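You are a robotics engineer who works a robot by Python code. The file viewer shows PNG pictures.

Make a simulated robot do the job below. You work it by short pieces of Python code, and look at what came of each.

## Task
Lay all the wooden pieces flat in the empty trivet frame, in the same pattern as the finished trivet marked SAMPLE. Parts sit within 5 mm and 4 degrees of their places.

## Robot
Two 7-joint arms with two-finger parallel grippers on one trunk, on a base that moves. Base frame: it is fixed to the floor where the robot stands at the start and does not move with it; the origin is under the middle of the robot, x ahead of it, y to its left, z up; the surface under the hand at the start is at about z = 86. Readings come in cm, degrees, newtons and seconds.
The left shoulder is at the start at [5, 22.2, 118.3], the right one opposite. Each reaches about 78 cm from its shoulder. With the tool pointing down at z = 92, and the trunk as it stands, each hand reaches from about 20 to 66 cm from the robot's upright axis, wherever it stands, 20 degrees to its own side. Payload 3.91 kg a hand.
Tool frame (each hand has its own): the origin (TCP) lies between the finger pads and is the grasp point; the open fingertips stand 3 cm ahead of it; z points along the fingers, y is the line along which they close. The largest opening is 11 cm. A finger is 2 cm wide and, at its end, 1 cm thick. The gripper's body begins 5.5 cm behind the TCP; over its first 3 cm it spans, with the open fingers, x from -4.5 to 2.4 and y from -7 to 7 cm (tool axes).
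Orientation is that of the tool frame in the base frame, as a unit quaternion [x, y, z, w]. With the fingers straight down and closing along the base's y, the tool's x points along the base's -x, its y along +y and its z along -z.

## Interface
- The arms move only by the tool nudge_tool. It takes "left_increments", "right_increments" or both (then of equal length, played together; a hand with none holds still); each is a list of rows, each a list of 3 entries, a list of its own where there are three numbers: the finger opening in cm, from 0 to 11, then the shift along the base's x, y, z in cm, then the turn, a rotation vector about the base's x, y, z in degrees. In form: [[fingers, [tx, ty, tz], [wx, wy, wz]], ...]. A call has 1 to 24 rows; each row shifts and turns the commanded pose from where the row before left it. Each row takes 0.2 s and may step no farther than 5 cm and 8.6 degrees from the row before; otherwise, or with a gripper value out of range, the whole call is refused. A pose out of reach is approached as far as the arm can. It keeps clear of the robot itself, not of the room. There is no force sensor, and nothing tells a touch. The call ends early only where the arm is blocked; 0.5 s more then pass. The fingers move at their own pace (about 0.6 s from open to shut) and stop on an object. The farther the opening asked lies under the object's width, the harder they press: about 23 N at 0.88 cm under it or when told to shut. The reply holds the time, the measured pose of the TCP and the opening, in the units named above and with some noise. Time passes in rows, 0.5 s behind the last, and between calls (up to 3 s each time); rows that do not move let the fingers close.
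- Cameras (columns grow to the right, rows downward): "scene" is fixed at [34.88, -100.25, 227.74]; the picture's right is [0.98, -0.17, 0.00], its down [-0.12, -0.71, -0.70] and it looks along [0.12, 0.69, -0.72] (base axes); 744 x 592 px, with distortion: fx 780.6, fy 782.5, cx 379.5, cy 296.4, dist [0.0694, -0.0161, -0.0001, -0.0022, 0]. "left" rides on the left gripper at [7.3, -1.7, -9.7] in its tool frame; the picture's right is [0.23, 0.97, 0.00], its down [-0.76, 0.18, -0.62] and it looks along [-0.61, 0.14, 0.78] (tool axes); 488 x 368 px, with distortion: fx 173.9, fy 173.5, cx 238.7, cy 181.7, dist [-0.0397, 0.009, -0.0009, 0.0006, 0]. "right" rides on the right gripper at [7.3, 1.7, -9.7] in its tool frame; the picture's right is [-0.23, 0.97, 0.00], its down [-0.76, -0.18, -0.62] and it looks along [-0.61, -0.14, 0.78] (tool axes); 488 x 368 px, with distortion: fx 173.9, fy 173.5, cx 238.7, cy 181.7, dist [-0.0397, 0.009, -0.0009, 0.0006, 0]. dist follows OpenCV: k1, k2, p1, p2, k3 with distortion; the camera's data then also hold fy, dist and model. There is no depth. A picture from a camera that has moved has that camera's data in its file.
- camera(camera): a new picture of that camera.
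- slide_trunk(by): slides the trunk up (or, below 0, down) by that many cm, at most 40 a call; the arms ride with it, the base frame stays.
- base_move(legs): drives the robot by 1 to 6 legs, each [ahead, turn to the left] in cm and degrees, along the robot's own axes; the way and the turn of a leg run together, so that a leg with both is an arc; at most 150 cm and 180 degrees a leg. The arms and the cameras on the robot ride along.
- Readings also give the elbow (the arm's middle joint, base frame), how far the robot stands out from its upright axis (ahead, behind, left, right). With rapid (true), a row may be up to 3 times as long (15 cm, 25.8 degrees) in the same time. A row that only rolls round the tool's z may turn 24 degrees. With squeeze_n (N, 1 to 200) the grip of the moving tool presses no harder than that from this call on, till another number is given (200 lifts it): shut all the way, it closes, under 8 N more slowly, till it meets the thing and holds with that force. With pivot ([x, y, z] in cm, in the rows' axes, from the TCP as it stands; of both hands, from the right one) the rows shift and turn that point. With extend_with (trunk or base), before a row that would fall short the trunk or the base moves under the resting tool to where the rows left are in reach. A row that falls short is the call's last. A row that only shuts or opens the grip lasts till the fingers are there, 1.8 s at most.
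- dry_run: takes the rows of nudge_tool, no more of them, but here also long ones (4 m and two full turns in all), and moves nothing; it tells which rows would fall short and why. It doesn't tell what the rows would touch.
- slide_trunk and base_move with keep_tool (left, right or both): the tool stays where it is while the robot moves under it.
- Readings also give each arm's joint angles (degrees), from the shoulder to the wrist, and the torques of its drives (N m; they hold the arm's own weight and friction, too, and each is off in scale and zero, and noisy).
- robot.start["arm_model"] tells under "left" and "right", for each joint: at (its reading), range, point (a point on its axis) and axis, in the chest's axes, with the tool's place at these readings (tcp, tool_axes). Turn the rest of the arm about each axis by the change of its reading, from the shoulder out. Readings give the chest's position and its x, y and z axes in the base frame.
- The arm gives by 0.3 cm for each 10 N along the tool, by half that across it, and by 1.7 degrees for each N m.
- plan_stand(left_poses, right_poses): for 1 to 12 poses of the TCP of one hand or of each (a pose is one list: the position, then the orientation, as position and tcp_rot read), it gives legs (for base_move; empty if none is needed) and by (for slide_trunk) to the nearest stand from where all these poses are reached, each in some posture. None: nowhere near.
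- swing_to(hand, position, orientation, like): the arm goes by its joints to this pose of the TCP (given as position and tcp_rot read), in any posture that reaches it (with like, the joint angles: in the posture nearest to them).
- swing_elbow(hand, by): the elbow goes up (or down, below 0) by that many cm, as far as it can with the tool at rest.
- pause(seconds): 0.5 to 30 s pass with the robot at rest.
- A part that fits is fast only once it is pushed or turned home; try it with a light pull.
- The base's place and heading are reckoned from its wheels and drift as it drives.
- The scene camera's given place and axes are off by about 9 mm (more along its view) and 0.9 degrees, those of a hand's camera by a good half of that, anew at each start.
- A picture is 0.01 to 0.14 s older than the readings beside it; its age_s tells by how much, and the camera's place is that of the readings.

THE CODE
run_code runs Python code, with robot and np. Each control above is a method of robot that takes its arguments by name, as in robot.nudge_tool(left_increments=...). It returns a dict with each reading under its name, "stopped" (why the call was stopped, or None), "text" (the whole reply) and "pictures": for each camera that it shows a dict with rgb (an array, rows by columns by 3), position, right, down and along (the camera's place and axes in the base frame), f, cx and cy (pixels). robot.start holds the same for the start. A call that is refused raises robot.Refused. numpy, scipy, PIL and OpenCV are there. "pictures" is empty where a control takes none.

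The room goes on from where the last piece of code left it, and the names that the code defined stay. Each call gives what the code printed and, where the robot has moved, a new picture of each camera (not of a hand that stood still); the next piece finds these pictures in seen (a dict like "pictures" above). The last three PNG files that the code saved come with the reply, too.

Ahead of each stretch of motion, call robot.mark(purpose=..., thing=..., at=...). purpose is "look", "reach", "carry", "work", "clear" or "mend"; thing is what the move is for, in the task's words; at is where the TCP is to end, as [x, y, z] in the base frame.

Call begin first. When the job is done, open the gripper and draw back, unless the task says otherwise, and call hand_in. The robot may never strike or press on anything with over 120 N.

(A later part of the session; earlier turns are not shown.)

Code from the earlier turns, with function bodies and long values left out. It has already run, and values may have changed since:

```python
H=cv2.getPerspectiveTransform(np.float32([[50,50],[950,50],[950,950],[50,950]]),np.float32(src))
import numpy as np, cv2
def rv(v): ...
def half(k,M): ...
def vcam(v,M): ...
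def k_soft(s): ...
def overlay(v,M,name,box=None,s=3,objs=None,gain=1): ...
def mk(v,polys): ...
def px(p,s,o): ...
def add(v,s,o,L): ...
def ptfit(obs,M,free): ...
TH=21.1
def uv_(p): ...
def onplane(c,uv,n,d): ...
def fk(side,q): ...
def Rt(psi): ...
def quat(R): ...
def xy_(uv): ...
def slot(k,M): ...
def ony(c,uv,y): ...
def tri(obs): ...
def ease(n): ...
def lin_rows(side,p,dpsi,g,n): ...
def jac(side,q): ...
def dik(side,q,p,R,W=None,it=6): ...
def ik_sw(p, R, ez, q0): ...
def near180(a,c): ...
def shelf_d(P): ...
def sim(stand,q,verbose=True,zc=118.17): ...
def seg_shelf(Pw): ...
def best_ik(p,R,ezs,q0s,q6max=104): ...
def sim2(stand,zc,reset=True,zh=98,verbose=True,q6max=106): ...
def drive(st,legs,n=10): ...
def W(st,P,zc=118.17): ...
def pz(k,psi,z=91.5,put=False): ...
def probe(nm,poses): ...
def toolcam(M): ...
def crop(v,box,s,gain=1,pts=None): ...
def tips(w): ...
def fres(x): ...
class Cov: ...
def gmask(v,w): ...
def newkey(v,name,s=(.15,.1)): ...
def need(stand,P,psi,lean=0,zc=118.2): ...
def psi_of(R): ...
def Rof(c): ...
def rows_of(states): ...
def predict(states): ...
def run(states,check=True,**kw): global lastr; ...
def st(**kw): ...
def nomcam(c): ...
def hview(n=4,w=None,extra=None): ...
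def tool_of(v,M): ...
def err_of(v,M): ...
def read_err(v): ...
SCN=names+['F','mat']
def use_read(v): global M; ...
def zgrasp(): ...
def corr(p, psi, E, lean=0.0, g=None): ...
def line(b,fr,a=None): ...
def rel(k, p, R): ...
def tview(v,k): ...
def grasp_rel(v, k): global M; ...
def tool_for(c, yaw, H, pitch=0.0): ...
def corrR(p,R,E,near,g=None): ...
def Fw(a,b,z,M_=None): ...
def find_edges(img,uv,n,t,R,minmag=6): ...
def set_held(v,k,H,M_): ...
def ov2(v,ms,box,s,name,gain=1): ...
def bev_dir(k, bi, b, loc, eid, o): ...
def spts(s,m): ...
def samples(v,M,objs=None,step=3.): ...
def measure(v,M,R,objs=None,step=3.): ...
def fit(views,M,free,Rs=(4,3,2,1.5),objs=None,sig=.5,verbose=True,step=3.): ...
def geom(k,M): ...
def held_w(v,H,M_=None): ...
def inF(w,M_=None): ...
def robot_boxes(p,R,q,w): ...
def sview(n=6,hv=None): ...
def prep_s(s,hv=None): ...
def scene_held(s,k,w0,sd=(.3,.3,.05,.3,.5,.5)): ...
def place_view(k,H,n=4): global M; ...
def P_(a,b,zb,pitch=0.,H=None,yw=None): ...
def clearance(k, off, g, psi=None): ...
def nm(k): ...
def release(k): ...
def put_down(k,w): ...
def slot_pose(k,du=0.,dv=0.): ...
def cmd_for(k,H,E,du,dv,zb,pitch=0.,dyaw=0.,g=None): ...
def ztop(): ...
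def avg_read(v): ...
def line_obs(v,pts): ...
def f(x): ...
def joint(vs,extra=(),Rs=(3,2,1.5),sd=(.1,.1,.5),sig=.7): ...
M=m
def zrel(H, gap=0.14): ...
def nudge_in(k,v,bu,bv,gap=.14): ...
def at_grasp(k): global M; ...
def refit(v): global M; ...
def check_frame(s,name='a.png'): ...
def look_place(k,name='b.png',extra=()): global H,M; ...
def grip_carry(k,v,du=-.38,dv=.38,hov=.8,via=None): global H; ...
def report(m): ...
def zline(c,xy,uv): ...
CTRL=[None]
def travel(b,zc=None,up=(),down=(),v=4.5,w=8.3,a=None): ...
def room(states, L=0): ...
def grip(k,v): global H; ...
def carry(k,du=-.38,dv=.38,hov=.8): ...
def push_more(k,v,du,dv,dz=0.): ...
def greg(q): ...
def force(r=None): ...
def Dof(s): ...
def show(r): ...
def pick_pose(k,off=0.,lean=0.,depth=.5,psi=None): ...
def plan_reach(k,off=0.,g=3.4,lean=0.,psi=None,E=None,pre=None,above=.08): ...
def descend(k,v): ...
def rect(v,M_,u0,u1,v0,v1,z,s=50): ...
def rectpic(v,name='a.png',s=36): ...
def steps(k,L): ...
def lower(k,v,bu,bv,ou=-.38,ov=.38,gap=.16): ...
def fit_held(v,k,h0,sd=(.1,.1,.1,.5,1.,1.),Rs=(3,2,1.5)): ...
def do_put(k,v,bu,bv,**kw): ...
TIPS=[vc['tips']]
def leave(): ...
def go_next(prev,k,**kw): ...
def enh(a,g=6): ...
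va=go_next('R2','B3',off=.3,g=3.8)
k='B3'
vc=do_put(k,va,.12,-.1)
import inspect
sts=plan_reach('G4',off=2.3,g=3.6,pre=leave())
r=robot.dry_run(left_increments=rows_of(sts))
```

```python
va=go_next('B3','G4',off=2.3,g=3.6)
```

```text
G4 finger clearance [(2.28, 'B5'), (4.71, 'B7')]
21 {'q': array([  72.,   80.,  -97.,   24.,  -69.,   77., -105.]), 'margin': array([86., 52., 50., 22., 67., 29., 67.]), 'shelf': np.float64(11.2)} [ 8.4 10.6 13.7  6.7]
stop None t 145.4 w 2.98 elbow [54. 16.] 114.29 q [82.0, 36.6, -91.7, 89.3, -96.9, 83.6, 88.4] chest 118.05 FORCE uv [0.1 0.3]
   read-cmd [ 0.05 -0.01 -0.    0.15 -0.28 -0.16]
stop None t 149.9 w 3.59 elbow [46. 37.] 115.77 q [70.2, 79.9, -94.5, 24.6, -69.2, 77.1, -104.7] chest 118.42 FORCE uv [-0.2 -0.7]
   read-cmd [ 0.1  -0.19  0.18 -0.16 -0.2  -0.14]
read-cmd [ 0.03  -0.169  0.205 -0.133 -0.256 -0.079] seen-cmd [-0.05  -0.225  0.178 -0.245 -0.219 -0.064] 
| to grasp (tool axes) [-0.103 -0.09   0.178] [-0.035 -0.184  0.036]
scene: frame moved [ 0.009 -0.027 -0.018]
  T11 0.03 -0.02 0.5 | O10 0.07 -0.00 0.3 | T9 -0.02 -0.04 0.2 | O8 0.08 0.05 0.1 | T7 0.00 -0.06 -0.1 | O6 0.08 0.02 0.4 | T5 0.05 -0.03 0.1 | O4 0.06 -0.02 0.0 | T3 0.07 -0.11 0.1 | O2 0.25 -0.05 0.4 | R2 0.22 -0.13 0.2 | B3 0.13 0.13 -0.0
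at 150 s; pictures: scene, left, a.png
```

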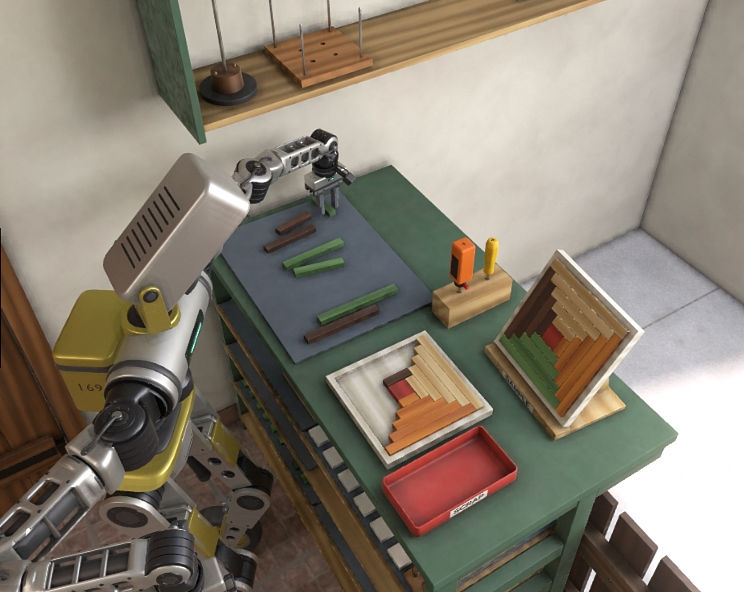

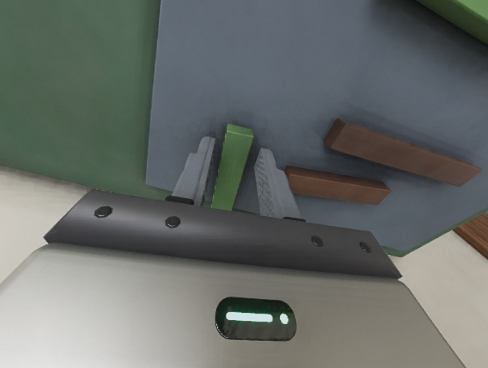

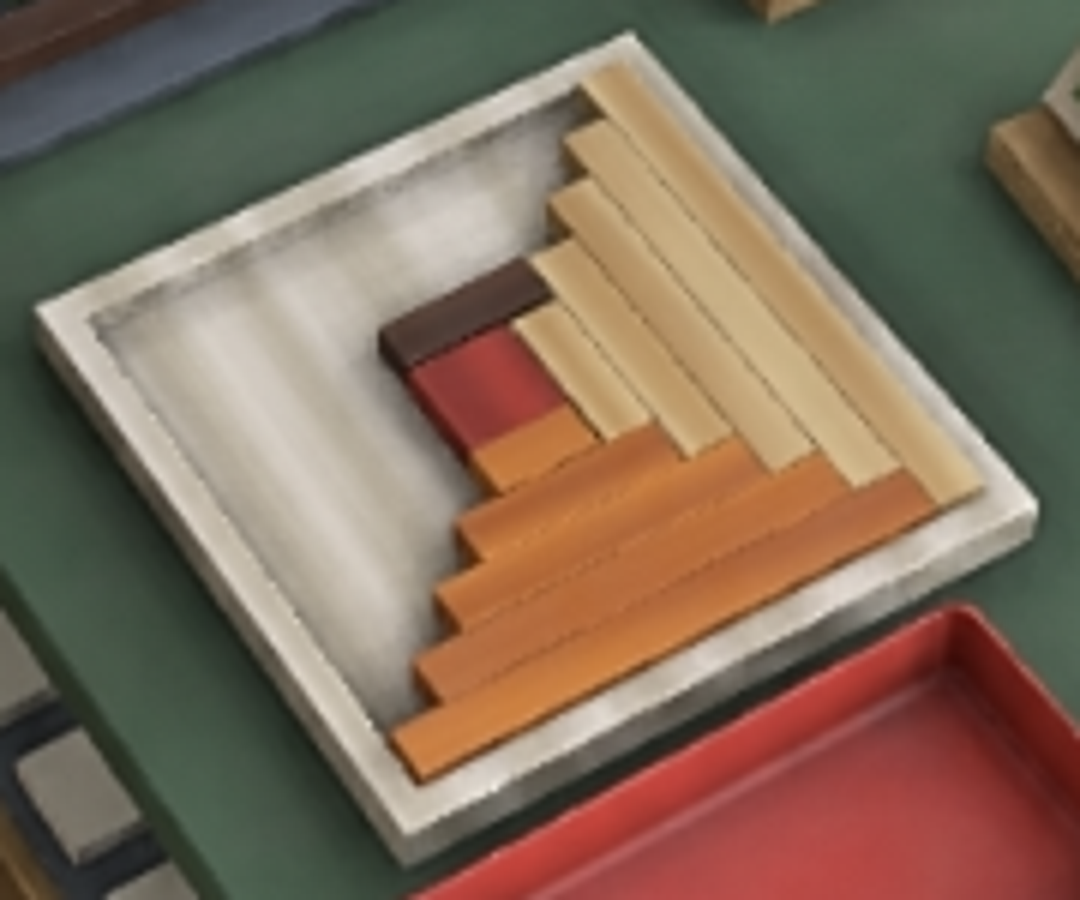

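```python
k='G4'; vc=do_put(k,va,.12,-.08)
```

```text
stop None t 150.5 w 2.08 elbow [46. 37.] 115.92 q [69.7, 79.7, -94.4, 24.2, -68.7, 76.9, -104.9] chest 118.42 FORCE uv [-0.  -0.2]
   read-cmd [-0.17 -0.05  0.13 -0.2  -0.04 -0.04]
in tool [-2.363  0.     3.246  0.052 -0.107 -0.297] depth 0.53
room [14.1 13.6 19.8  5. ]
pred {'q': array([ 82.,  27., -90.,  89., -97.,  86.,   7.]), 'margin': array([87., 50., 53., 22., 67., 28., 67.]), 'shelf': np.float64(10.6)}
stop None t 154.9 w 2.08 elbow [53. 11.] 115.04 q [83.6, 27.1, -91.9, 89.0, -95.3, 84.9, 7.0] chest 118.45 FORCE uv [-0.2 -0.2]
   read-cmd [ 0.16 -0.14  0.02 -0.26  0.14 -0.05]
held change [ 0.01   0.016 -0.005  0.012 -0.016  0.481] loose [ 0.032  0.012 -0.104  0.029 -0.489  0.454]
read-cmd [ 0.096 -0.164  0.053 -0.279  0.086 -0.087] 
seen-cmd [-0.014 -0.188  0.042 -0.333  0.034  0.027] med 0.21 3117 frame [-0.007 -0.027 -0.037]
  T11 0.04 -0.03 0.6 | O10 0.05 -0.04 -0.0 | T9 0.05 -0.04 0.1 | O8 0.06 0.02 0.3 | T7 0.06 -0.03 0.0 | O6 0.08 0.01 0.3 | T5 0.09 0.00 -0.0 | O4 0.04 -0.07 0.5 | T3 0.10 -0.08 0.1 | O2 0.23 -0.05 0.4 | R2 0.22 -0.12 0.2 | B3 0.19 0.20 0.2
PIECE: du -0.46 dv 0.28 bottom over floor 2.31 roll 0.4 pitch 0.1 yaw -0.37 | tips over strips 1.78
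drop 0.69
pred {'q': array([ 82.,  26., -93.,  87., -97.,  83.,   6.]), 'margin': array([ 87.,  49.,  54.,  55.,  67.,  31., 164.]), 'shelf': np.float64(26.1)}
stop None t 156.0 w 2.08 elbow [52. 10.] 114.53 q [82.2, 25.9, -92.9, 86.7, -96.9, 83.4, 6.7] chest 118.45 FORCE uv [-0.4 -0. ]
   read-cmd [-0.16 -0.11  0.01  0.11 -0.08  0.07]
held change [ 0.01   0.012 -0.003  0.008 -0.022  0.43 ] loose [ 0.015  0.006 -0.061  0.017 -0.427 -0.455]
read-cmd [-0.164 -0.21   0.002 -0.003 -0.111 -0.006] 
seen-cmd [-0.22  -0.195  0.06   0.026 -0.119  0.067] med 0.2 2907 frame [ 0.001 -0.003  0.021]
  T11 0.05 -0.03 0.7 | O10 0.04 -0.03 -0.2 | T9 0.06 -0.04 -0.0 | O8 0.06 0.04 0.3 | T7 0.07 -0.01 0.0 | O6 0.09 0.04 0.6 | T5 0.10 0.02 -0.0 | O4 0.05 -0.04 0.5 | T3 0.12 -0.04 0.0 | O2 0.24 -0.02 0.2 | R2 0.24 -0.10 0.4 | B3 0.22 0.21 0.2
PIECE: du -0.01 dv -0.07 bottom over floor 0.66 roll -0.2 pitch -0.2 yaw 0.16 | tips over strips 0.13
at 156 s; pictures: scene, left, b.png
```

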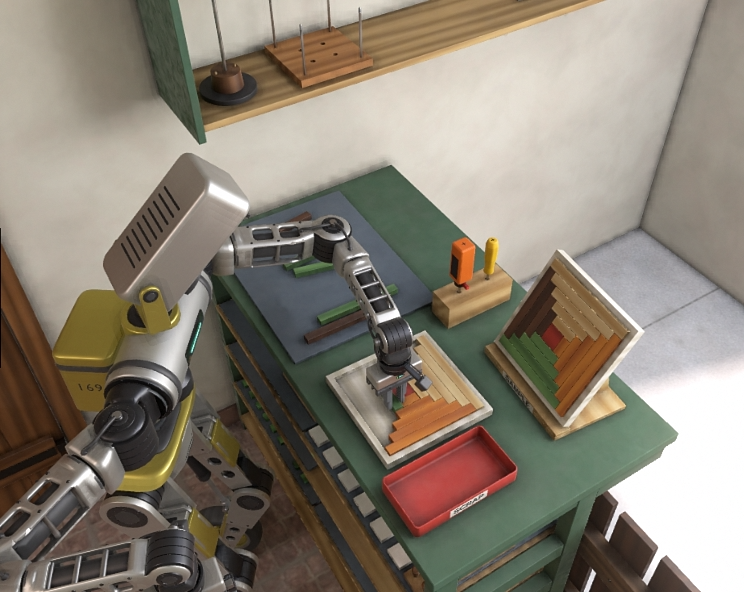

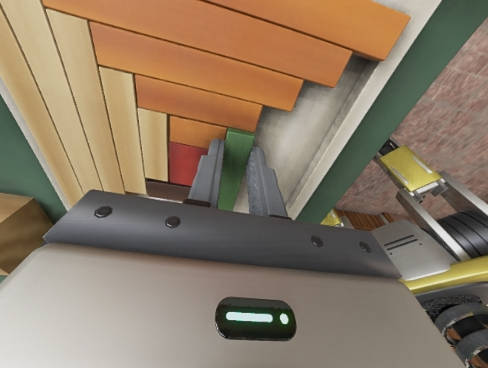

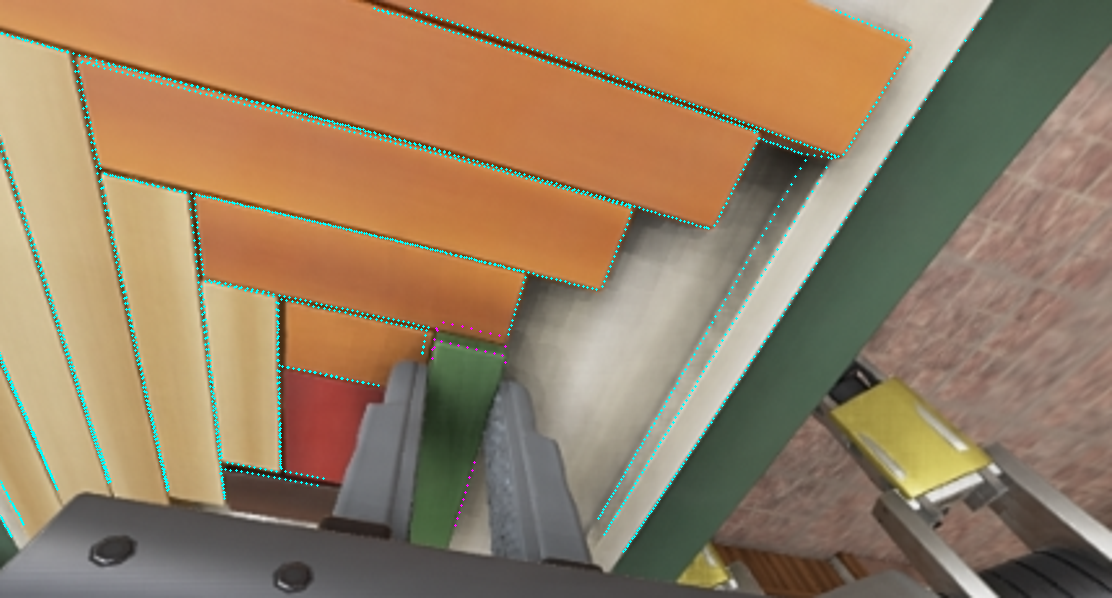

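```python
put_down(k,held_w(vc,H)); TIPS[0]=vc['tips']
print('B5',uv_(M['B5'][:2]),M['B5'][2]-TH)
for off in (0,1.5,2):
  for ctrl in (None,(50,20)):
    CTRL[0]=ctrl
    sts=plan_reach('B5',off=off,g=3.6,pre=leave()); print(off,ctrl,len(sts),Dof(sts[-1]),max(Dof(s) for s in sts),predict(sts),room(sts),uv_(sts[-1]['p'][:2]),sts[-1]['psi']-TH)
CTRL[0]=None
```

```text
B5 [60.557 49.414] 9.960940027728611
B5 finger clearance [(0.84, 'B7'), (9.94, 'G8')]
0 None 22 49.7 49.7 {'q': array([  84.,  110., -104.,   72.,  -81.,   71.,    5.]), 'margin': array([ 86.,  33.,  43.,  24.,  67.,  29., 145.]), 'shelf': np.float64(9.9)} [14.7 14.6 19.7  6.1] [60.612 49.5  ] 190.06094007849825
B5 finger clearance [(0.84, 'B7'), (9.94, 'G8')]
0 (50, 20) 22 49.7 49.7 {'q': array([  84.,  110., -105.,   72.,  -82.,   71.,    5.]), 'margin': array([ 86.,  30.,  42.,  16.,  67.,  29., 140.]), 'shelf': np.float64(9.9)} [17.9 17.1 20.7  6.1] [60.612 49.5  ] 190.06094007849825
B5 finger clearance [(0.97, 'B7'), (10.14, 'G8')]
1.5 None 22 51.0 51.0 {'q': array([  83.,  107., -105.,   67.,  -80.,   71.,    4.]), 'margin': array([ 86.,  36.,  42.,  25.,  67.,  29., 146.]), 'shelf': np.float64(9.9)} [14.2 14.2 19.4  5.8] [62.089 49.759] 190.06094007849825
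B5 finger clearance [(0.97, 'B7'), (10.14, 'G8')]
1.5 (50, 20) 22 51.0 51.0 {'q': array([  84.,  107., -105.,   67.,  -80.,   72.,    4.]), 'margin': array([ 86.,  32.,  42.,  17.,  67.,  29., 141.]), 'shelf': np.float64(9.9)} [17.7 17.  20.7  5.8] [62.089 49.759] 190.06094007849825
B5 finger clearance [(1.01, 'B7'), (10.2, 'G8')]
2 None 22 51.4 51.4 {'q': array([  83.,  105., -105.,   65.,  -79.,   72.,    3.]), 'margin': array([ 86.,  37.,  42.,  26.,  67.,  29., 147.]), 'shelf': np.float64(9.9)} [14.  14.  19.3  5.7] [62.582 49.846] 190.06094007849825
B5 finger clearance [(1.01, 'B7'), (10.2, 'G8')]
2 (50, 20) 22 51.4 51.4 {'q': array([  84.,  106., -105.,   65.,  -79.,   72.,    3.]), 'margin': array([ 86.,  32.,  42.,  17.,  67.,  29., 141.]), 'shelf': np.float64(9.9)} [17.6 16.9 20.7  5.7] [62.582 49.846] 190.06094007849825
at 156 s; pictures: none, as the robot has not moved
```

```python
va=go_next('G4','B5',off=1.0,g=3.6)
```

```text
B5 finger clearance [(0.92, 'B7'), (10.07, 'G8')]
22 {'q': array([  83.,  108., -105.,   69.,  -80.,   71.,    4.]), 'margin': array([ 86.,  35.,  42.,  25.,  67.,  29., 146.]), 'shelf': np.float64(9.9)} [14.4 14.3 19.5  5.9]
stop None t 156.7 w 3.0 elbow [52. 10.] 114.53 q [82.2, 25.8, -92.9, 86.5, -96.9, 83.4, 6.6] chest 118.45 FORCE uv [0.2 0.2]
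   read-cmd [ 0.01 -0.15  0.09  0.11 -0.08  0.07]
stop None t 161.2 w 3.56 elbow [34. 45.] 118.75 q [82.6, 108.6, -103.6, 70.0, -80.5, 71.5, 4.6] chest 118.07 FORCE uv [0.1 0.3]
   read-cmd [-0.13 -0.26 -0.22 -0.07 -0.21 -0.2 ]
read-cmd [-0.204 -0.217 -0.153  0.014 -0.201 -0.199] seen-cmd [-0.252 -0.219 -0.227  0.015 -0.179 -0.193] 
| to grasp (tool axes) [ 0.259  0.018 -0.226] [-0.057 -0.127 -0.093]
scene: frame moved [ 0.016 -0.001 -0.007]
  T11 0.00 -0.01 0.7 | O10 0.08 0.00 0.3 | T9 -0.01 -0.03 0.2 | O8 0.09 0.06 0.2 | T7 0.01 -0.04 -0.1 | O6 0.11 0.05 0.7 | T5 0.05 -0.00 0.1 | O4 0.11 -0.04 0.6 | T3 0.08 -0.08 -0.0 | O2 0.28 -0.04 0.2 | R2 0.25 -0.11 0.3 | B3 0.21 0.17 0.3 | G4 0.01 -0.05 0.2
at 161 s; pictures: scene, left, a.png
```

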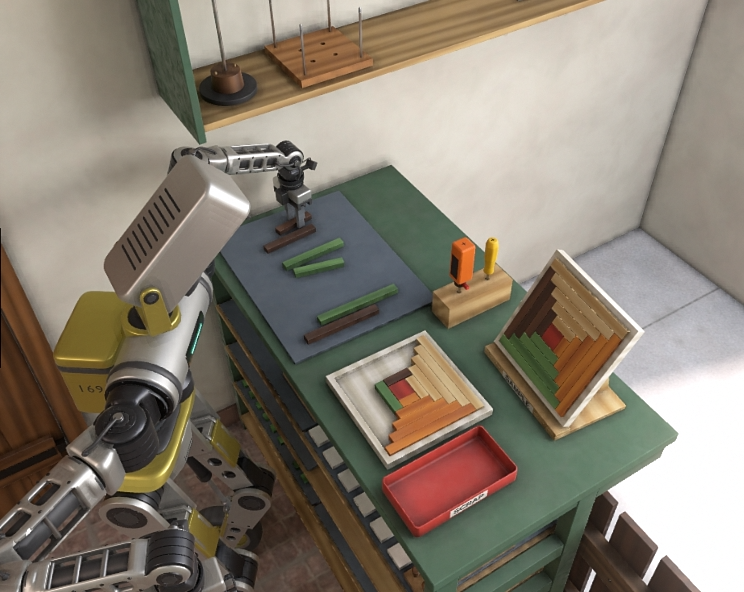

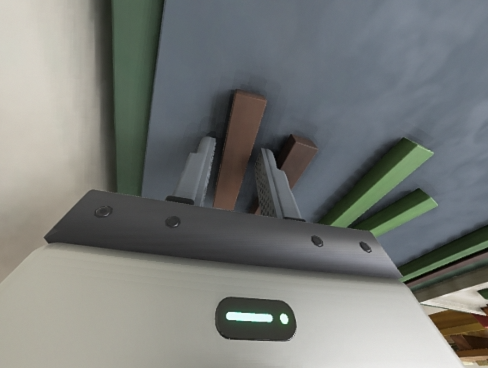

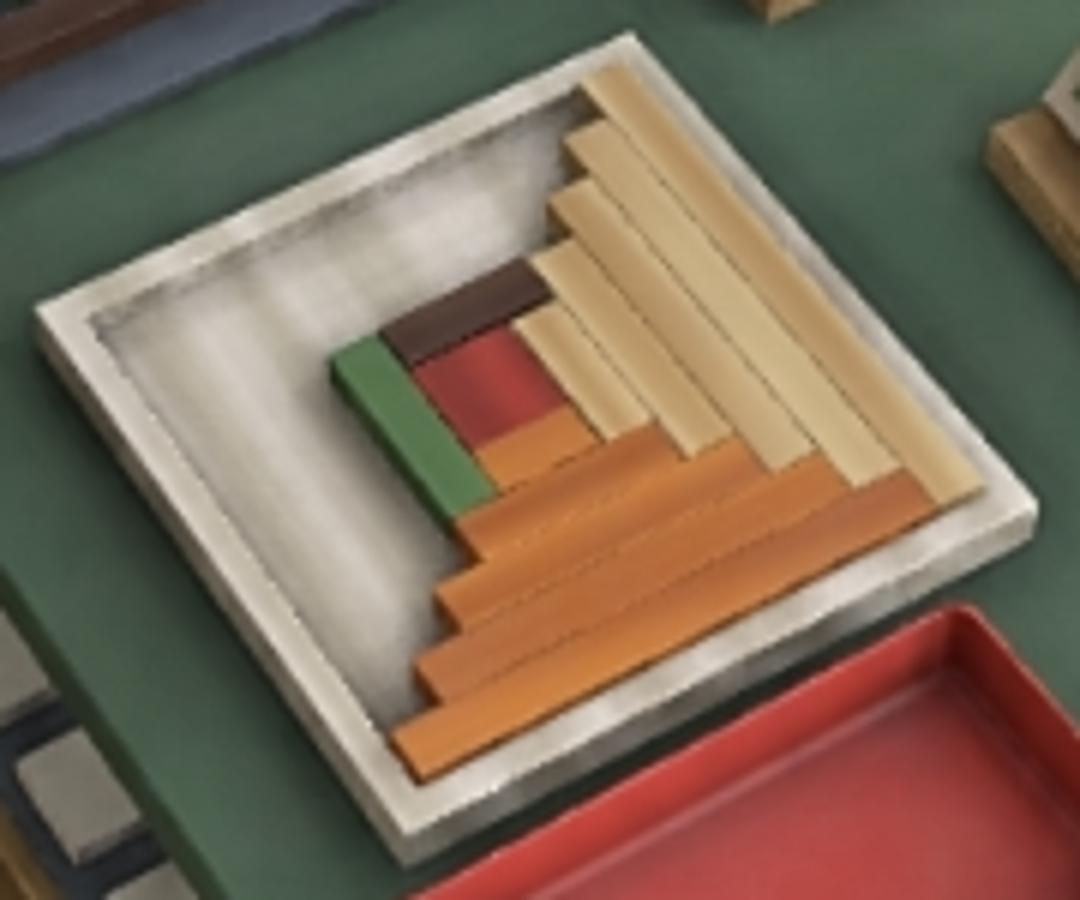

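```python
def do_put(k,v,bu,bv,ou=-.38,ov=.38,**kw):
    grip(k,v); vb=carry(k,ou,ov); CTRL[0]=None
    assert np.abs(vb['dev'][:2]-[ou,ov]).max()<.5 and fit.med<.3 and abs(np.radians(vb['slip'][4]))*half(k,M)[0]<.2 and abs(vb['slip'][2])<.25
    return lower(k,vb,bu,bv,ou=ou,ov=ov,**kw)
k='B5'; vc=do_put(k,va,.12,-.08,ov=.52)
```

```text
stop None t 162.3 w 2.09 elbow [34. 45.] 118.58 q [82.5, 108.7, -102.9, 70.1, -80.8, 72.0, 4.7] chest 118.07 FORCE uv [-0.  -0.2]
   read-cmd [-0.15 -0.17 -0.08  0.04 -0.18 -0.2 ]
in tool [-0.78   0.003  3.234  0.02  -0.12  -0.027] depth 0.54
room [11.9 11.7 14.9  5.9]
pred {'q': array([ 82.,  42., -90.,  95., -96.,  86.,  88.]), 'margin': array([87., 35., 45., 29., 68., 28., 84.]), 'shelf': np.float64(10.1)}
stop None t 166.3 w 2.09 elbow [54. 18.] 115.55 q [84.5, 41.9, -92.6, 95.2, -94.5, 84.0, 88.5] chest 117.91 FORCE uv [ 0.2 -0.1]
   read-cmd [ 0.08 -0.39 -0.18 -0.47  0.02 -0.1 ]
held change [ 0.01   0.004 -0.001  0.002 -0.004  0.225] loose [ 0.011  0.003 -0.016  0.001 -0.066  0.22 ]
read-cmd [-0.017 -0.416 -0.122 -0.414 -0.007 -0.16 ] 
seen-cmd [-0.062 -0.402 -0.114 -0.498 -0.137 -0.119] med 0.2 3208 frame [0.005 0.03  0.024]
  T11 -0.03 -0.07 0.6 | O10 0.08 -0.04 0.2 | T9 0.02 -0.05 0.1 | O8 0.06 -0.02 -0.1 | T7 0.04 -0.06 0.0 | O6 0.08 -0.04 0.2 | T5 0.07 -0.03 -0.0 | O4 0.03 -0.06 0.3 | T3 0.11 -0.10 0.0 | O2 0.17 -0.05 0.1 | R2 0.20 -0.19 0.3 | B3 0.19 0.17 0.4 | G4 -0.01 -0.23 0.2
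PIECE: du -0.57 dv 0.19 bottom over floor 2.16 roll 0.4 pitch -0.3 yaw -0.32 | tips over strips 1.62
drop 0.7
pred {'q': array([ 83.,  41., -93.,  93., -96.,  83.,  88.]), 'margin': array([86., 64., 54., 49., 68., 31., 83.]), 'shelf': np.float64(22.7)}
stop None t 167.4 w 2.09 elbow [53. 18.] 114.8 q [83.0, 40.7, -93.2, 92.3, -95.5, 82.9, 87.4] chest 117.91 FORCE uv [ 3.6 -0.9]
   read-cmd [-0.06 -0.21 -0.19 -0.03  0.21  0.01]
held change [ 0.     0.004 -0.001  0.002 -0.044  0.184] loose [-0.053  0.005 -0.025  0.001 -2.021  0.458]
read-cmd [-0.173 -0.232 -0.109 -0.033  0.225 -0.046] 
seen-cmd [-0.215 -0.113 -0.12  -0.326  0.225 -0.011] med 0.22 3184 frame [ 0.009 -0.009 -0.029]
  T11 -0.04 -0.05 0.4 | O10 0.10 -0.04 0.3 | T9 0.01 -0.03 0.1 | O8 0.03 -0.02 -0.0 | T7 0.00 -0.05 0.1 | O6 0.06 -0.05 0.2 | T5 0.08 -0.00 -0.1 | O4 0.17 -0.05 0.3 | T3 0.10 -0.08 0.0 | O2 0.16 -0.04 0.2 | R2 0.20 -0.18 0.3 | B3 0.18 0.15 0.4 | G4 0.02 -0.23 0.4
PIECE: du 0.08 dv 0.16 bottom over floor 0.62 roll -0.1 pitch -0.3 yaw 0.21 | tips over strips 0.07
at 167 s; pictures: scene, left, b.png
```

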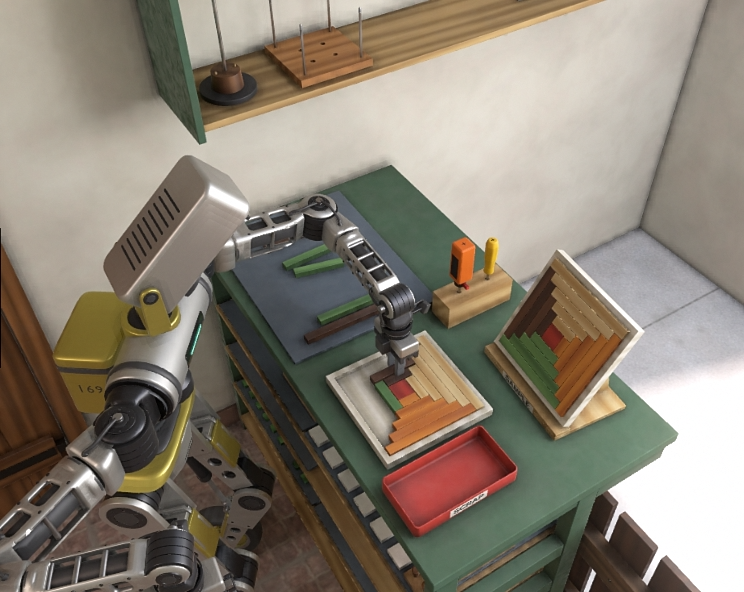

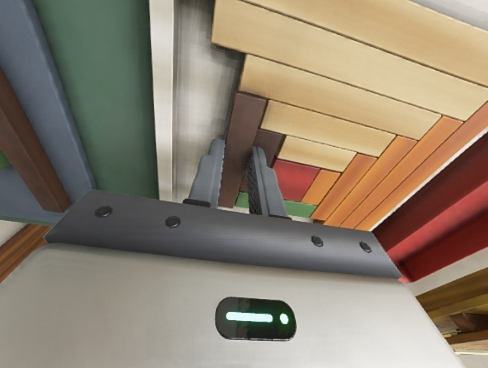

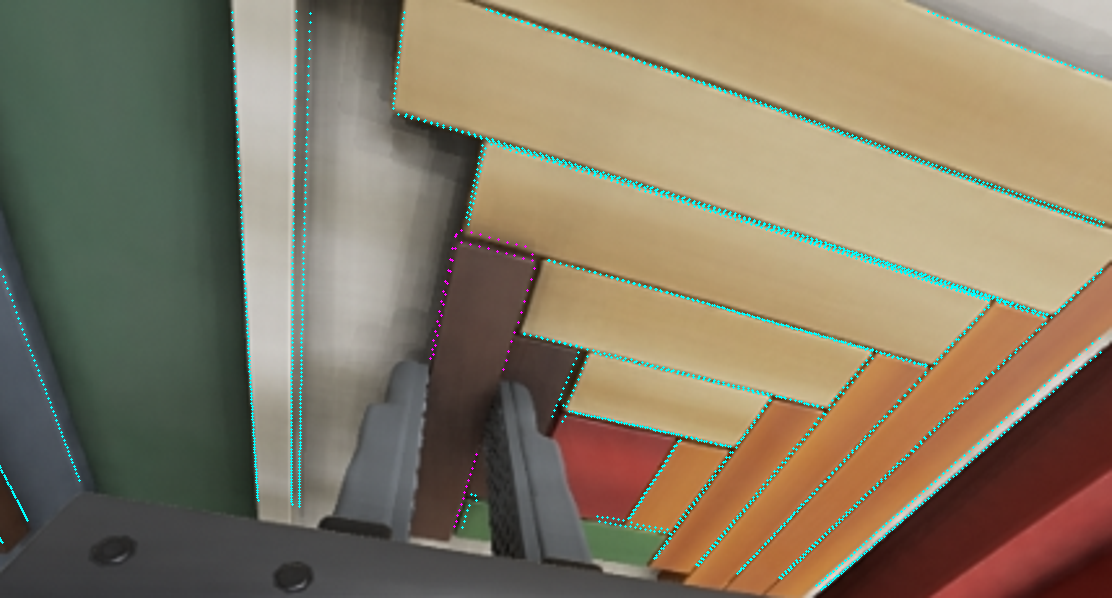

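```python
put_down(k,held_w(vc,H)); TIPS[0]=vc['tips']
print('G6',uv_(M['G6'][:2]),M['G6'][2]-TH)
for off in (-1,0,1):
    sts=plan_reach('G6',off=off,g=3.6,pre=leave()); print(off,len(sts),Dof(sts[-1]),max(Dof(s) for s in sts),predict(sts),room(sts),uv_(sts[-1]['p'][:2]),sts[-1]['psi']-TH)
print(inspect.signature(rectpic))
```

```text
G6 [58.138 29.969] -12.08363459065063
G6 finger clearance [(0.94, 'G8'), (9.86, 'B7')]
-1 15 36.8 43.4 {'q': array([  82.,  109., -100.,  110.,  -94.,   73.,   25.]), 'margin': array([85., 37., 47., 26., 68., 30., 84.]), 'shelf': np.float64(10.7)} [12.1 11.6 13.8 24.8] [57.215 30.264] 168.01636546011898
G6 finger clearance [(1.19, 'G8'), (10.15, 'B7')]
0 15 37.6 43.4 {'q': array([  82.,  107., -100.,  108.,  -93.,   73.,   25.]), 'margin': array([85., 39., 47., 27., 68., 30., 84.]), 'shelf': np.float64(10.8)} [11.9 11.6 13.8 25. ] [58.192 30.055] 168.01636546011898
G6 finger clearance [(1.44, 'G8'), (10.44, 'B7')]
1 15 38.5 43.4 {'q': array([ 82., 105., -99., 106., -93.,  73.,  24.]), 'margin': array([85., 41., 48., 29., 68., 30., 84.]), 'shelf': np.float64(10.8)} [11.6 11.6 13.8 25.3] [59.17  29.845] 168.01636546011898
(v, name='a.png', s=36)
at 167 s; pictures: none, as the robot has not moved
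```

```python
va=go_next('B5','G6',off=1.0,g=3.6)
```

```text
G6 finger clearance [(1.44, 'G8'), (10.44, 'B7')]
15 {'q': array([ 82., 105., -99., 106., -93.,  73.,  24.]), 'margin': array([85., 41., 48., 29., 68., 30., 84.]), 'shelf': np.float64(10.8)} [11.6 11.6 13.8 25.3]
stop None t 168.0 w 3.0 elbow [54. 18.] 114.87 q [83.0, 41.0, -93.2, 92.6, -95.9, 82.6, 87.5] chest 117.91 FORCE uv [0.4 0. ]
   read-cmd [-0.03 -0.05 -0.12 -0.19 -0.17 -0.11]
stop None t 171.3 w 3.57 elbow [36. 44.] 119.12 q [80.5, 105.1, -98.7, 105.7, -92.4, 71.9, 23.5] chest 118.12 FORCE uv [0.1 0.3]
   read-cmd [ 0.05 -0.02  0.01 -0.21 -0.11 -0.28]
read-cmd [ 0.041 -0.07   0.041 -0.272 -0.182 -0.327] seen-cmd [ 0.067 -0.055 -0.057 -0.433 -0.384 -0.327] 
| to grasp (tool axes) [-0.092  0.03  -0.057] [ 0.373 -0.228 -0.227]
scene: frame moved [ 0.005 -0.019 -0.024]
  T11 0.02 -0.02 0.6 | O10 0.15 -0.01 0.3 | T9 -0.01 -0.03 0.2 | O8 0.08 0.06 0.1 | T7 0.01 -0.05 -0.0 | O6 0.10 0.03 0.5 | T5 0.05 -0.01 0.0 | O4 0.21 0.01 0.3 | T3 0.08 -0.09 0.0 | O2 0.22 -0.04 0.2 | R2 0.24 -0.12 0.3 | B3 0.20 0.05 0.5 | G4 0.02 -0.15 0.5 | B5 0.12 0.00 0.1
at 171 s; pictures: scene, left, a.png
```

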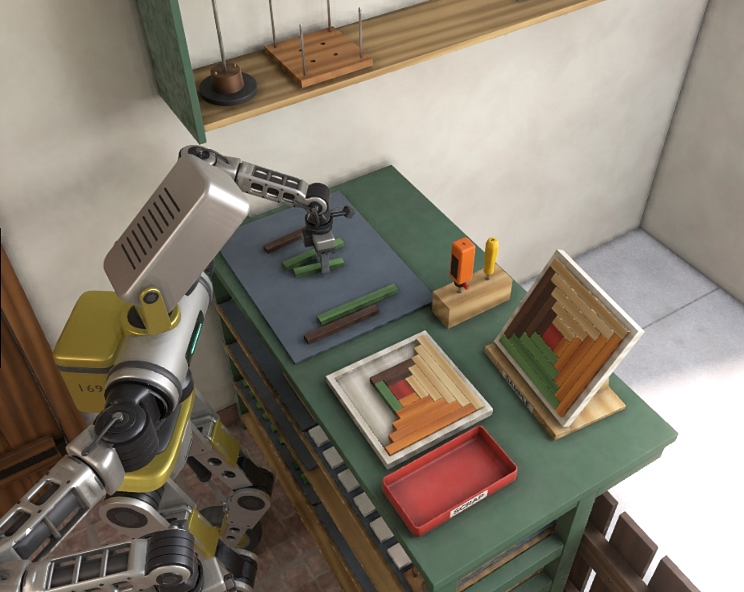

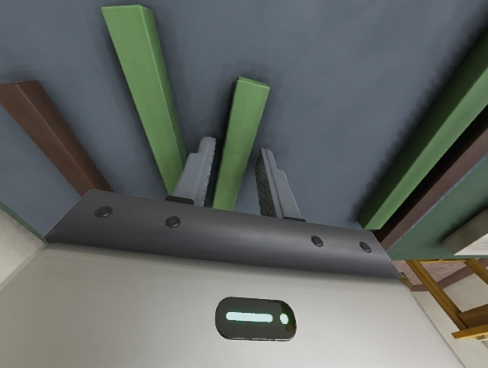

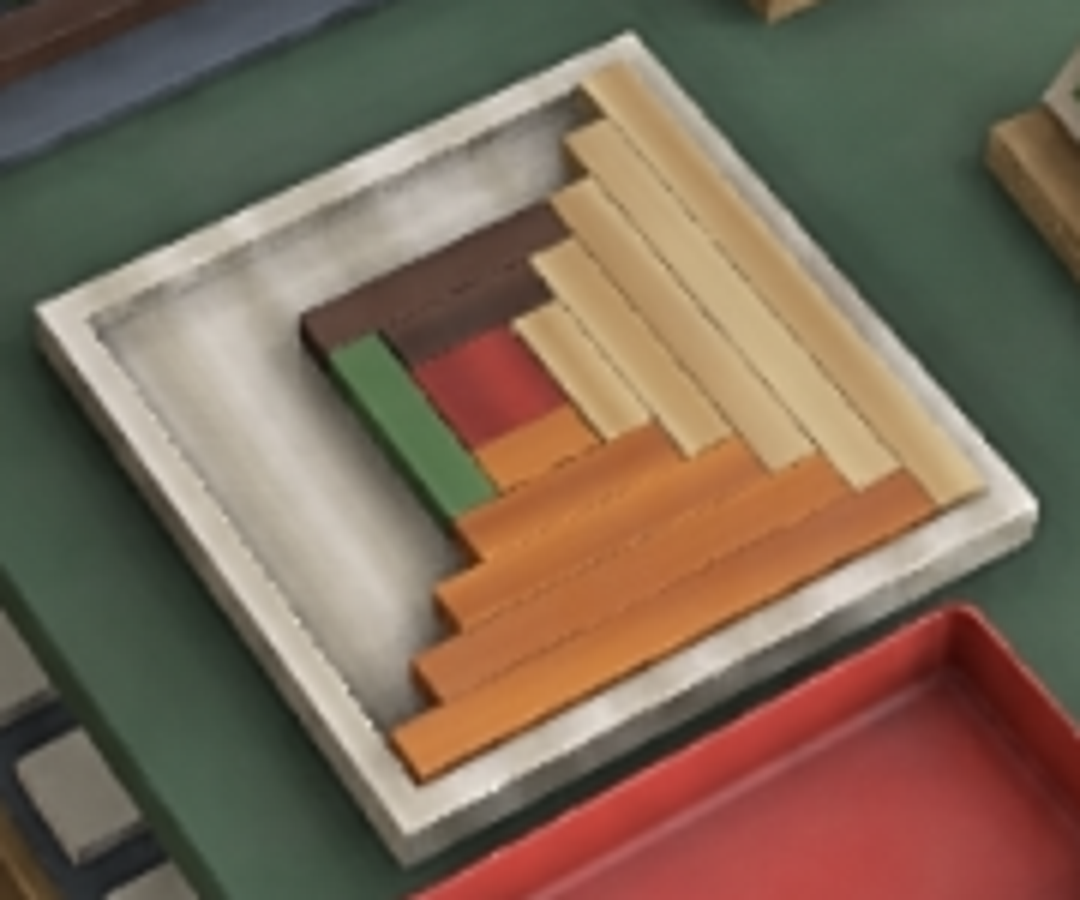

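```python
k='G6'; vc=do_put(k,va,.18,-.06,ou=-.42)
```

```text
stop None t 171.8 w 2.1 elbow [36. 44.] 119.12 q [80.5, 105.1, -98.7, 105.7, -92.4, 71.9, 23.6] chest 118.12 FORCE uv [-0.4 -0.1]
   read-cmd [ 0.06 -0.03 -0.   -0.21 -0.11 -0.28]
in tool [-1.115  0.024  3.205  0.383 -0.221  0.149] depth 0.57
room [15.3 14.6 21.3 25.3]
pred {'q': array([ 84.,  29., -92.,  96., -96.,  85.,  13.]), 'margin': array([ 85.,  41.,  49.,  22.,  68.,  29., 141.]), 'shelf': np.float64(10.4)}
stop None t 175.2 w 2.1 elbow [53. 12.] 115.25 q [83.9, 29.2, -92.6, 96.2, -95.4, 84.7, 12.6] chest 118.23 FORCE uv [ 0.1 -0.1]
   read-cmd [ 0.01 -0.12 -0.08 -0.35  0.31  0.04]
held change [ 0.004  0.028 -0.009  0.02  -0.006  0.207] loose [ 0.017  0.013 -0.146  0.031 -0.251  0.161]
read-cmd [-0.077 -0.188 -0.023 -0.364  0.307  0.005] 
seen-cmd [-0.149 -0.217  0.104 -0.517  0.44   0.037] med 0.21 3170 frame [-0.022 -0.018  0.016]
  T11 -0.01 0.04 0.1 | O10 0.06 -0.02 0.3 | T9 0.05 0.01 -0.2 | O8 0.07 0.06 0.3 | T7 0.09 -0.01 -0.1 | O6 0.11 -0.06 -0.2 | T5 0.12 -0.02 -0.0 | O4 0.26 -0.06 0.5 | T3 0.14 -0.07 -0.1 | O2 0.28 -0.05 0.1 | R2 0.26 -0.10 0.3 | B3 0.24 0.12 0.3 | G4 0.06 -0.18 1.0 | B5 0.25 0.04 -0.1
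PIECE: du -0.66 dv 0.30 bottom over floor 2.38 roll 0.8 pitch 0.2 yaw -0.14 | tips over strips 1.80
drop 0.74
pred {'q': array([ 83.,  28., -94.,  93., -97.,  83.,  11.]), 'margin': array([ 86.,  51.,  53.,  48.,  67.,  31., 159.]), 'shelf': np.float64(25.8)}
stop None t 176.5 w 2.1 elbow [53. 11.] 114.62 q [82.5, 27.9, -93.6, 93.1, -97.0, 83.5, 10.9] chest 118.23 FORCE uv [ 1.6 -2.3]
   read-cmd [-0.27 -0.33  0.04  0.07  0.36 -0.29]
held change [ 0.006  0.01  -0.003  0.008 -0.005 -0.534] loose [ 0.035  0.006 -0.058  0.006 -2.32  -0.127]
read-cmd [-0.204 -0.242  0.041 -0.015  0.369 -0.359] 
seen-cmd [-0.245 -0.207  0.098 -0.1    0.508 -0.252] med 0.21 2985 frame [ 0.009 -0.002 -0.009]
  T11 -0.00 0.02 0.1 | O10 0.06 -0.02 0.2 | T9 0.05 0.01 -0.3 | O8 0.06 0.06 0.5 | T7 0.09 -0.01 -0.1 | O6 0.11 -0.04 -0.1 | T5 0.11 0.02 -0.1 | O4 0.26 -0.04 0.6 | T3 0.13 -0.05 -0.0 | O2 0.25 -0.03 0.1 | R2 0.26 -0.08 0.2 | B3 0.25 0.09 0.2 | G4 0.05 -0.17 0.8 | B5 0.26 0.01 -0.3
PIECE: du 0.14 dv -0.07 bottom over floor 0.69 roll 0.2 pitch -0.3 yaw 0.55 | tips over strips 0.12
at 176 s; pictures: scene, left, b.png
```

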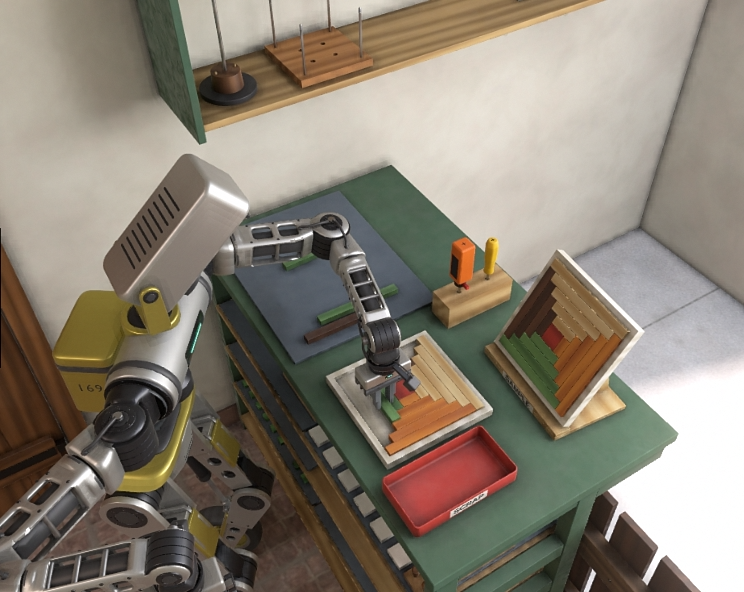

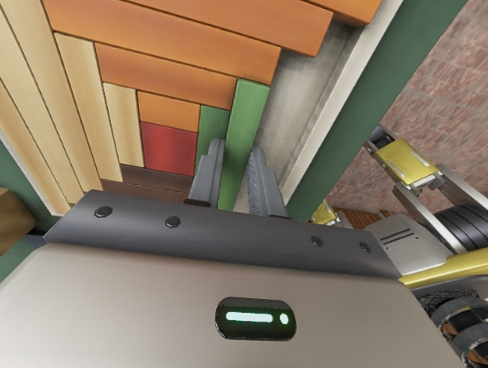

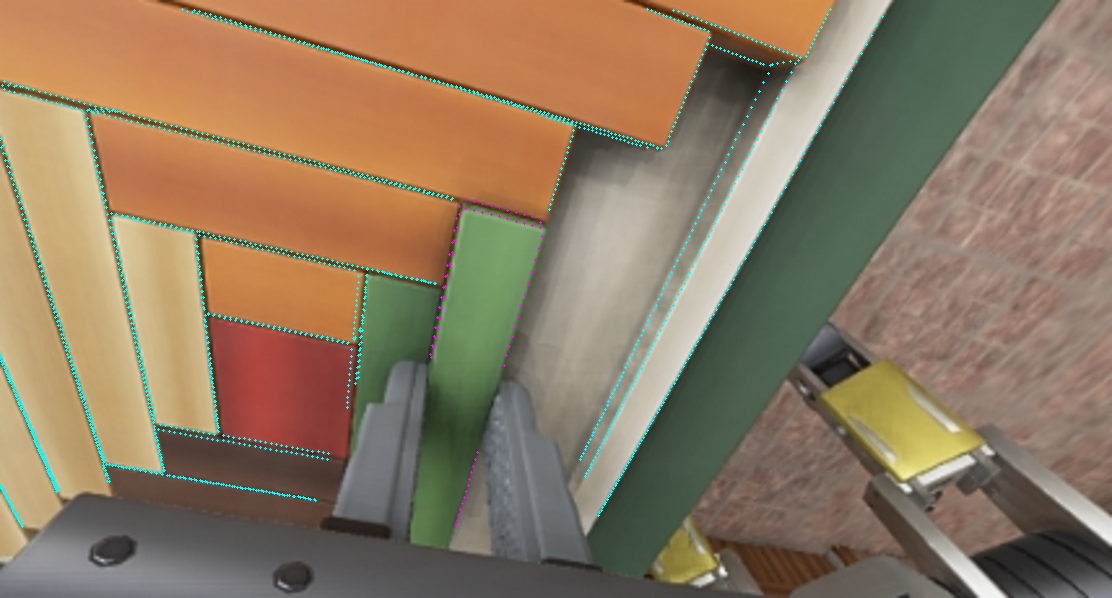

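```python
put_down(k,held_w(vc,H)); TIPS[0]=vc['tips']
print('B7',uv_(M['B7'][:2]),M['B7'][2]-TH)
for off in (0,1):
    sts=plan_reach('B7',off=off,g=3.6,pre=leave()); print(off,len(sts),Dof(sts[-1]),max(Dof(s) for s in sts),predict(sts),room(sts),uv_(sts[-1]['p'][:2]),sts[-1]['psi']-TH)
```

```text
B7 [56.831 44.193] 4.9362127442584836
B7 finger clearance [(4.94, 'G8'), (26.98, 'G10')]
0 20 43.6 43.6 {'q': array([  84.,  118., -103.,   92.,  -88.,   71.,   14.]), 'margin': array([ 85.,  28.,  44.,  18.,  67.,  29., 141.]), 'shelf': np.float64(10.3)} [17.2 16.6 21.7 11.4] [56.885 44.279] 185.0362127950281
B7 finger clearance [(4.98, 'G8'), (27.08, 'G10')]
1 20 44.4 44.4 {'q': array([  84.,  116., -103.,   90.,  -87.,   71.,   13.]), 'margin': array([ 85.,  30.,  44.,  19.,  67.,  29., 141.]), 'shelf': np.float64(10.3)} [16.8 16.3 21.5 11.4] [57.881 44.365] 185.0362127950281
at 176 s; pictures: none, as the robot has not moved
```

```python
va=go_next('G6','B7',off=0.5,g=3.7)
```

```text
B7 finger clearance [(4.91, 'G8'), (26.98, 'G10')]
20 {'q': array([  84.,  117., -103.,   91.,  -87.,   71.,   13.]), 'margin': array([ 85.,  29.,  44.,  18.,  67.,  29., 141.]), 'shelf': np.float64(10.3)} [17.  16.5 21.6 11.4]
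stop None t 177.0 w 2.99 elbow [53. 12.] 114.61 q [82.6, 27.9, -93.6, 93.1, -97.3, 83.3, 10.9] chest 118.23 FORCE uv [ 0.2 -0.2]
   read-cmd [ 0.03 -0.23  0.05 -0.03  0.01 -0.45]
stop None t 181.1 w 3.69 elbow [30. 46.] 119.08 q [82.3, 117.1, -102.4, 91.0, -86.4, 70.6, 12.8] chest 118.02 FORCE uv [0.2 0.2]
   read-cmd [-0.1  -0.1  -0.11 -0.44 -0.18 -0.23]
read-cmd [-0.159 -0.175 -0.079 -0.318 -0.214 -0.289] seen-cmd [-0.153 -0.143 -0.164 -0.468 -0.387 -0.273] 
| to grasp (tool axes) [ 0.138  0.02  -0.163] [ 0.457 -0.096 -0.173]
scene: frame moved [ 0.022  0.001 -0.028]
  T11 0.04 0.03 0.4 | O10 0.10 -0.01 0.3 | T9 -0.01 -0.02 0.1 | O8 0.08 0.05 0.3 | T7 0.01 -0.03 -0.1 | O6 0.15 -0.02 0.4 | T5 0.05 -0.01 0.1 | O4 0.27 -0.00 0.6 | T3 0.06 -0.08 0.0 | O2 0.27 -0.04 0.1 | R2 0.24 -0.11 0.1 | B3 0.21 -0.07 0.3 | G4 0.07 -0.14 0.8 | B5 0.21 -0.01 -0.2 | G6 0.06 0.02 0.5
at 181 s; pictures: scene, left, a.png
```

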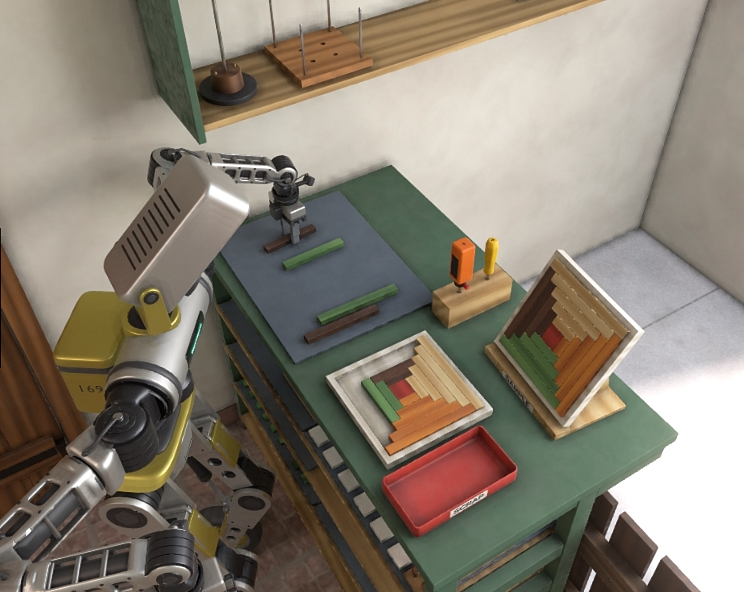

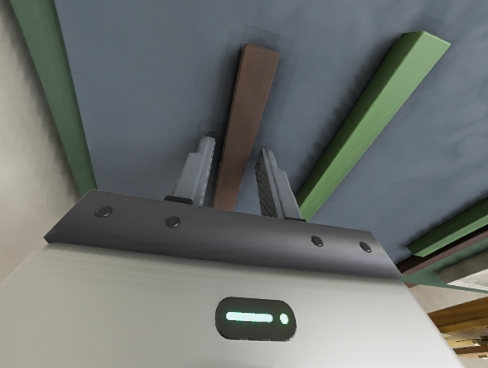

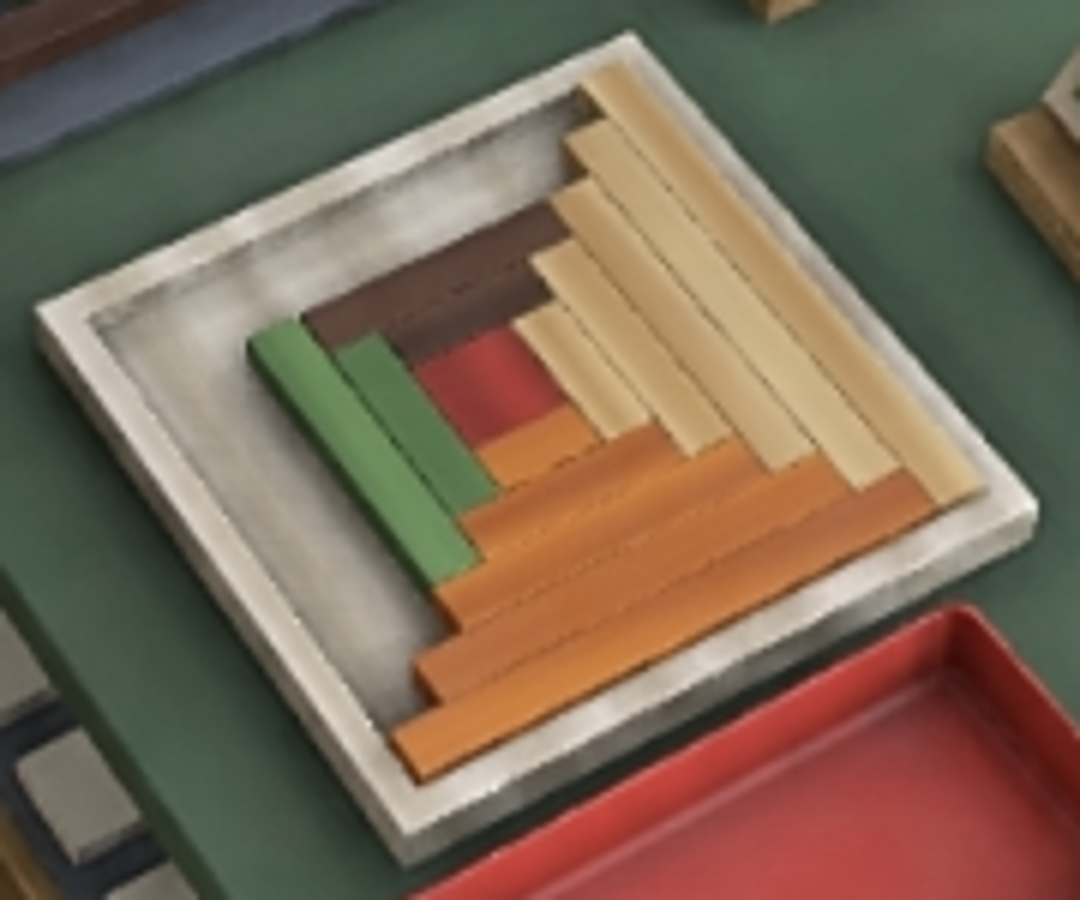

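```python
k='B7'; vc=do_put(k,va,.05,-.12,ov=.48)
```

```text
stop None t 181.8 w 2.08 elbow [30. 46.] 119.08 q [82.3, 117.2, -102.0, 91.2, -86.5, 71.0, 12.8] chest 118.02 FORCE uv [-0.1  0. ]
   read-cmd [-0.08 -0.08 -0.19 -0.32 -0.15 -0.26]
in tool [-0.361 -0.033  3.217  0.482 -0.186  0.413] depth 0.56
room [13.1 11.3 14.2 11.4]
pred {'q': array([ 82.,  47., -90., 100., -96.,  86.,  89.]), 'margin': array([87., 29., 46., 24., 68., 28., 83.]), 'shelf': np.float64(10.2)}
stop None t 185.5 w 2.08 elbow [53. 21.] 115.69 q [84.1, 46.5, -91.7, 100.3, -94.9, 84.7, 89.3] chest 117.88 FORCE uv [0. 0.]
   read-cmd [-0.09 -0.36  0.24 -0.34 -0.12 -0.31]
held change [ 0.026  0.011 -0.003  0.007 -0.005 -0.346] loose [ 0.024  0.006 -0.059  0.009 -0.212 -0.351]
read-cmd [-0.077 -0.334  0.259 -0.312 -0.082 -0.31 ] 
seen-cmd [-0.148 -0.248  0.199 -0.577 -0.212 -0.292] med 0.24 2989 frame [ 0.014  0.024 -0.034]
  T11 -0.03 0.00 0.5 | O10 0.07 -0.10 0.9 | T9 0.02 -0.04 0.1 | O8 0.06 0.02 -0.1 | T7 0.04 -0.03 -0.0 | O6 0.09 -0.11 -0.8 | T5 0.08 -0.02 -0.1 | O4 0.21 -0.10 1.3 | T3 0.13 -0.07 -0.0 | O2 0.19 -0.02 0.1 | R2 0.08 -0.15 0.2 | B3 0.21 -0.16 0.1 | G4 0.05 -0.21 0.6 | B5 0.19 0.01 -0.5 | G6 0.07 -0.17 0.5
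PIECE: du -0.59 dv 0.32 bottom over floor 2.48 roll 0.5 pitch -0.2 yaw 0.14 | tips over strips 1.91
drop 0.73
pred {'q': array([ 82.,  45., -93.,  97., -97.,  83.,  88.]), 'margin': array([87., 68., 54., 44., 67., 31., 83.]), 'shelf': np.float64(21.3)}
stop None t 186.6 w 2.08 elbow [53. 20.] 114.72 q [82.3, 45.0, -92.5, 97.5, -96.5, 83.2, 88.2] chest 117.88 FORCE uv [ 1.3 -2.7]
   read-cmd [-0.21 -0.08  0.13 -0.09  0.23 -0.14]
held change [-0.004  0.013 -0.004  0.009  0.043 -0.584] loose [-0.018  0.033 -0.295  0.034 -0.292 -1.294]
read-cmd [-0.278 -0.114  0.113 -0.08   0.19  -0.16 ] 
seen-cmd [-0.344  0.008  0.081  0.048  0.373 -0.156] med 0.21 3136 frame [ 0.015 -0.036 -0.058]
  T11 -0.09 0.04 0.2 | O10 0.11 -0.09 0.6 | T9 -0.02 -0.04 0.1 | O8 0.05 0.22 0.3 | T7 0.02 0.18 0.1 | O6 0.20 -0.04 0.4 | T5 0.08 0.10 -0.0 | O4 0.22 -0.02 1.8 | T3 0.14 0.04 0.2 | O2 0.20 0.06 0.2 | R2 0.09 -0.11 0.3 | B3 0.19 -0.16 0.3 | G4 0.08 -0.16 0.7 | B5 0.15 -0.03 -1.1 | G6 0.07 -0.11 0.7
PIECE: du -0.07 dv 0.18 bottom over floor 0.59 roll -0.6 pitch -0.3 yaw 0.39 | tips over strips 0.02
at 187 s; pictures: scene, left, b.png
```

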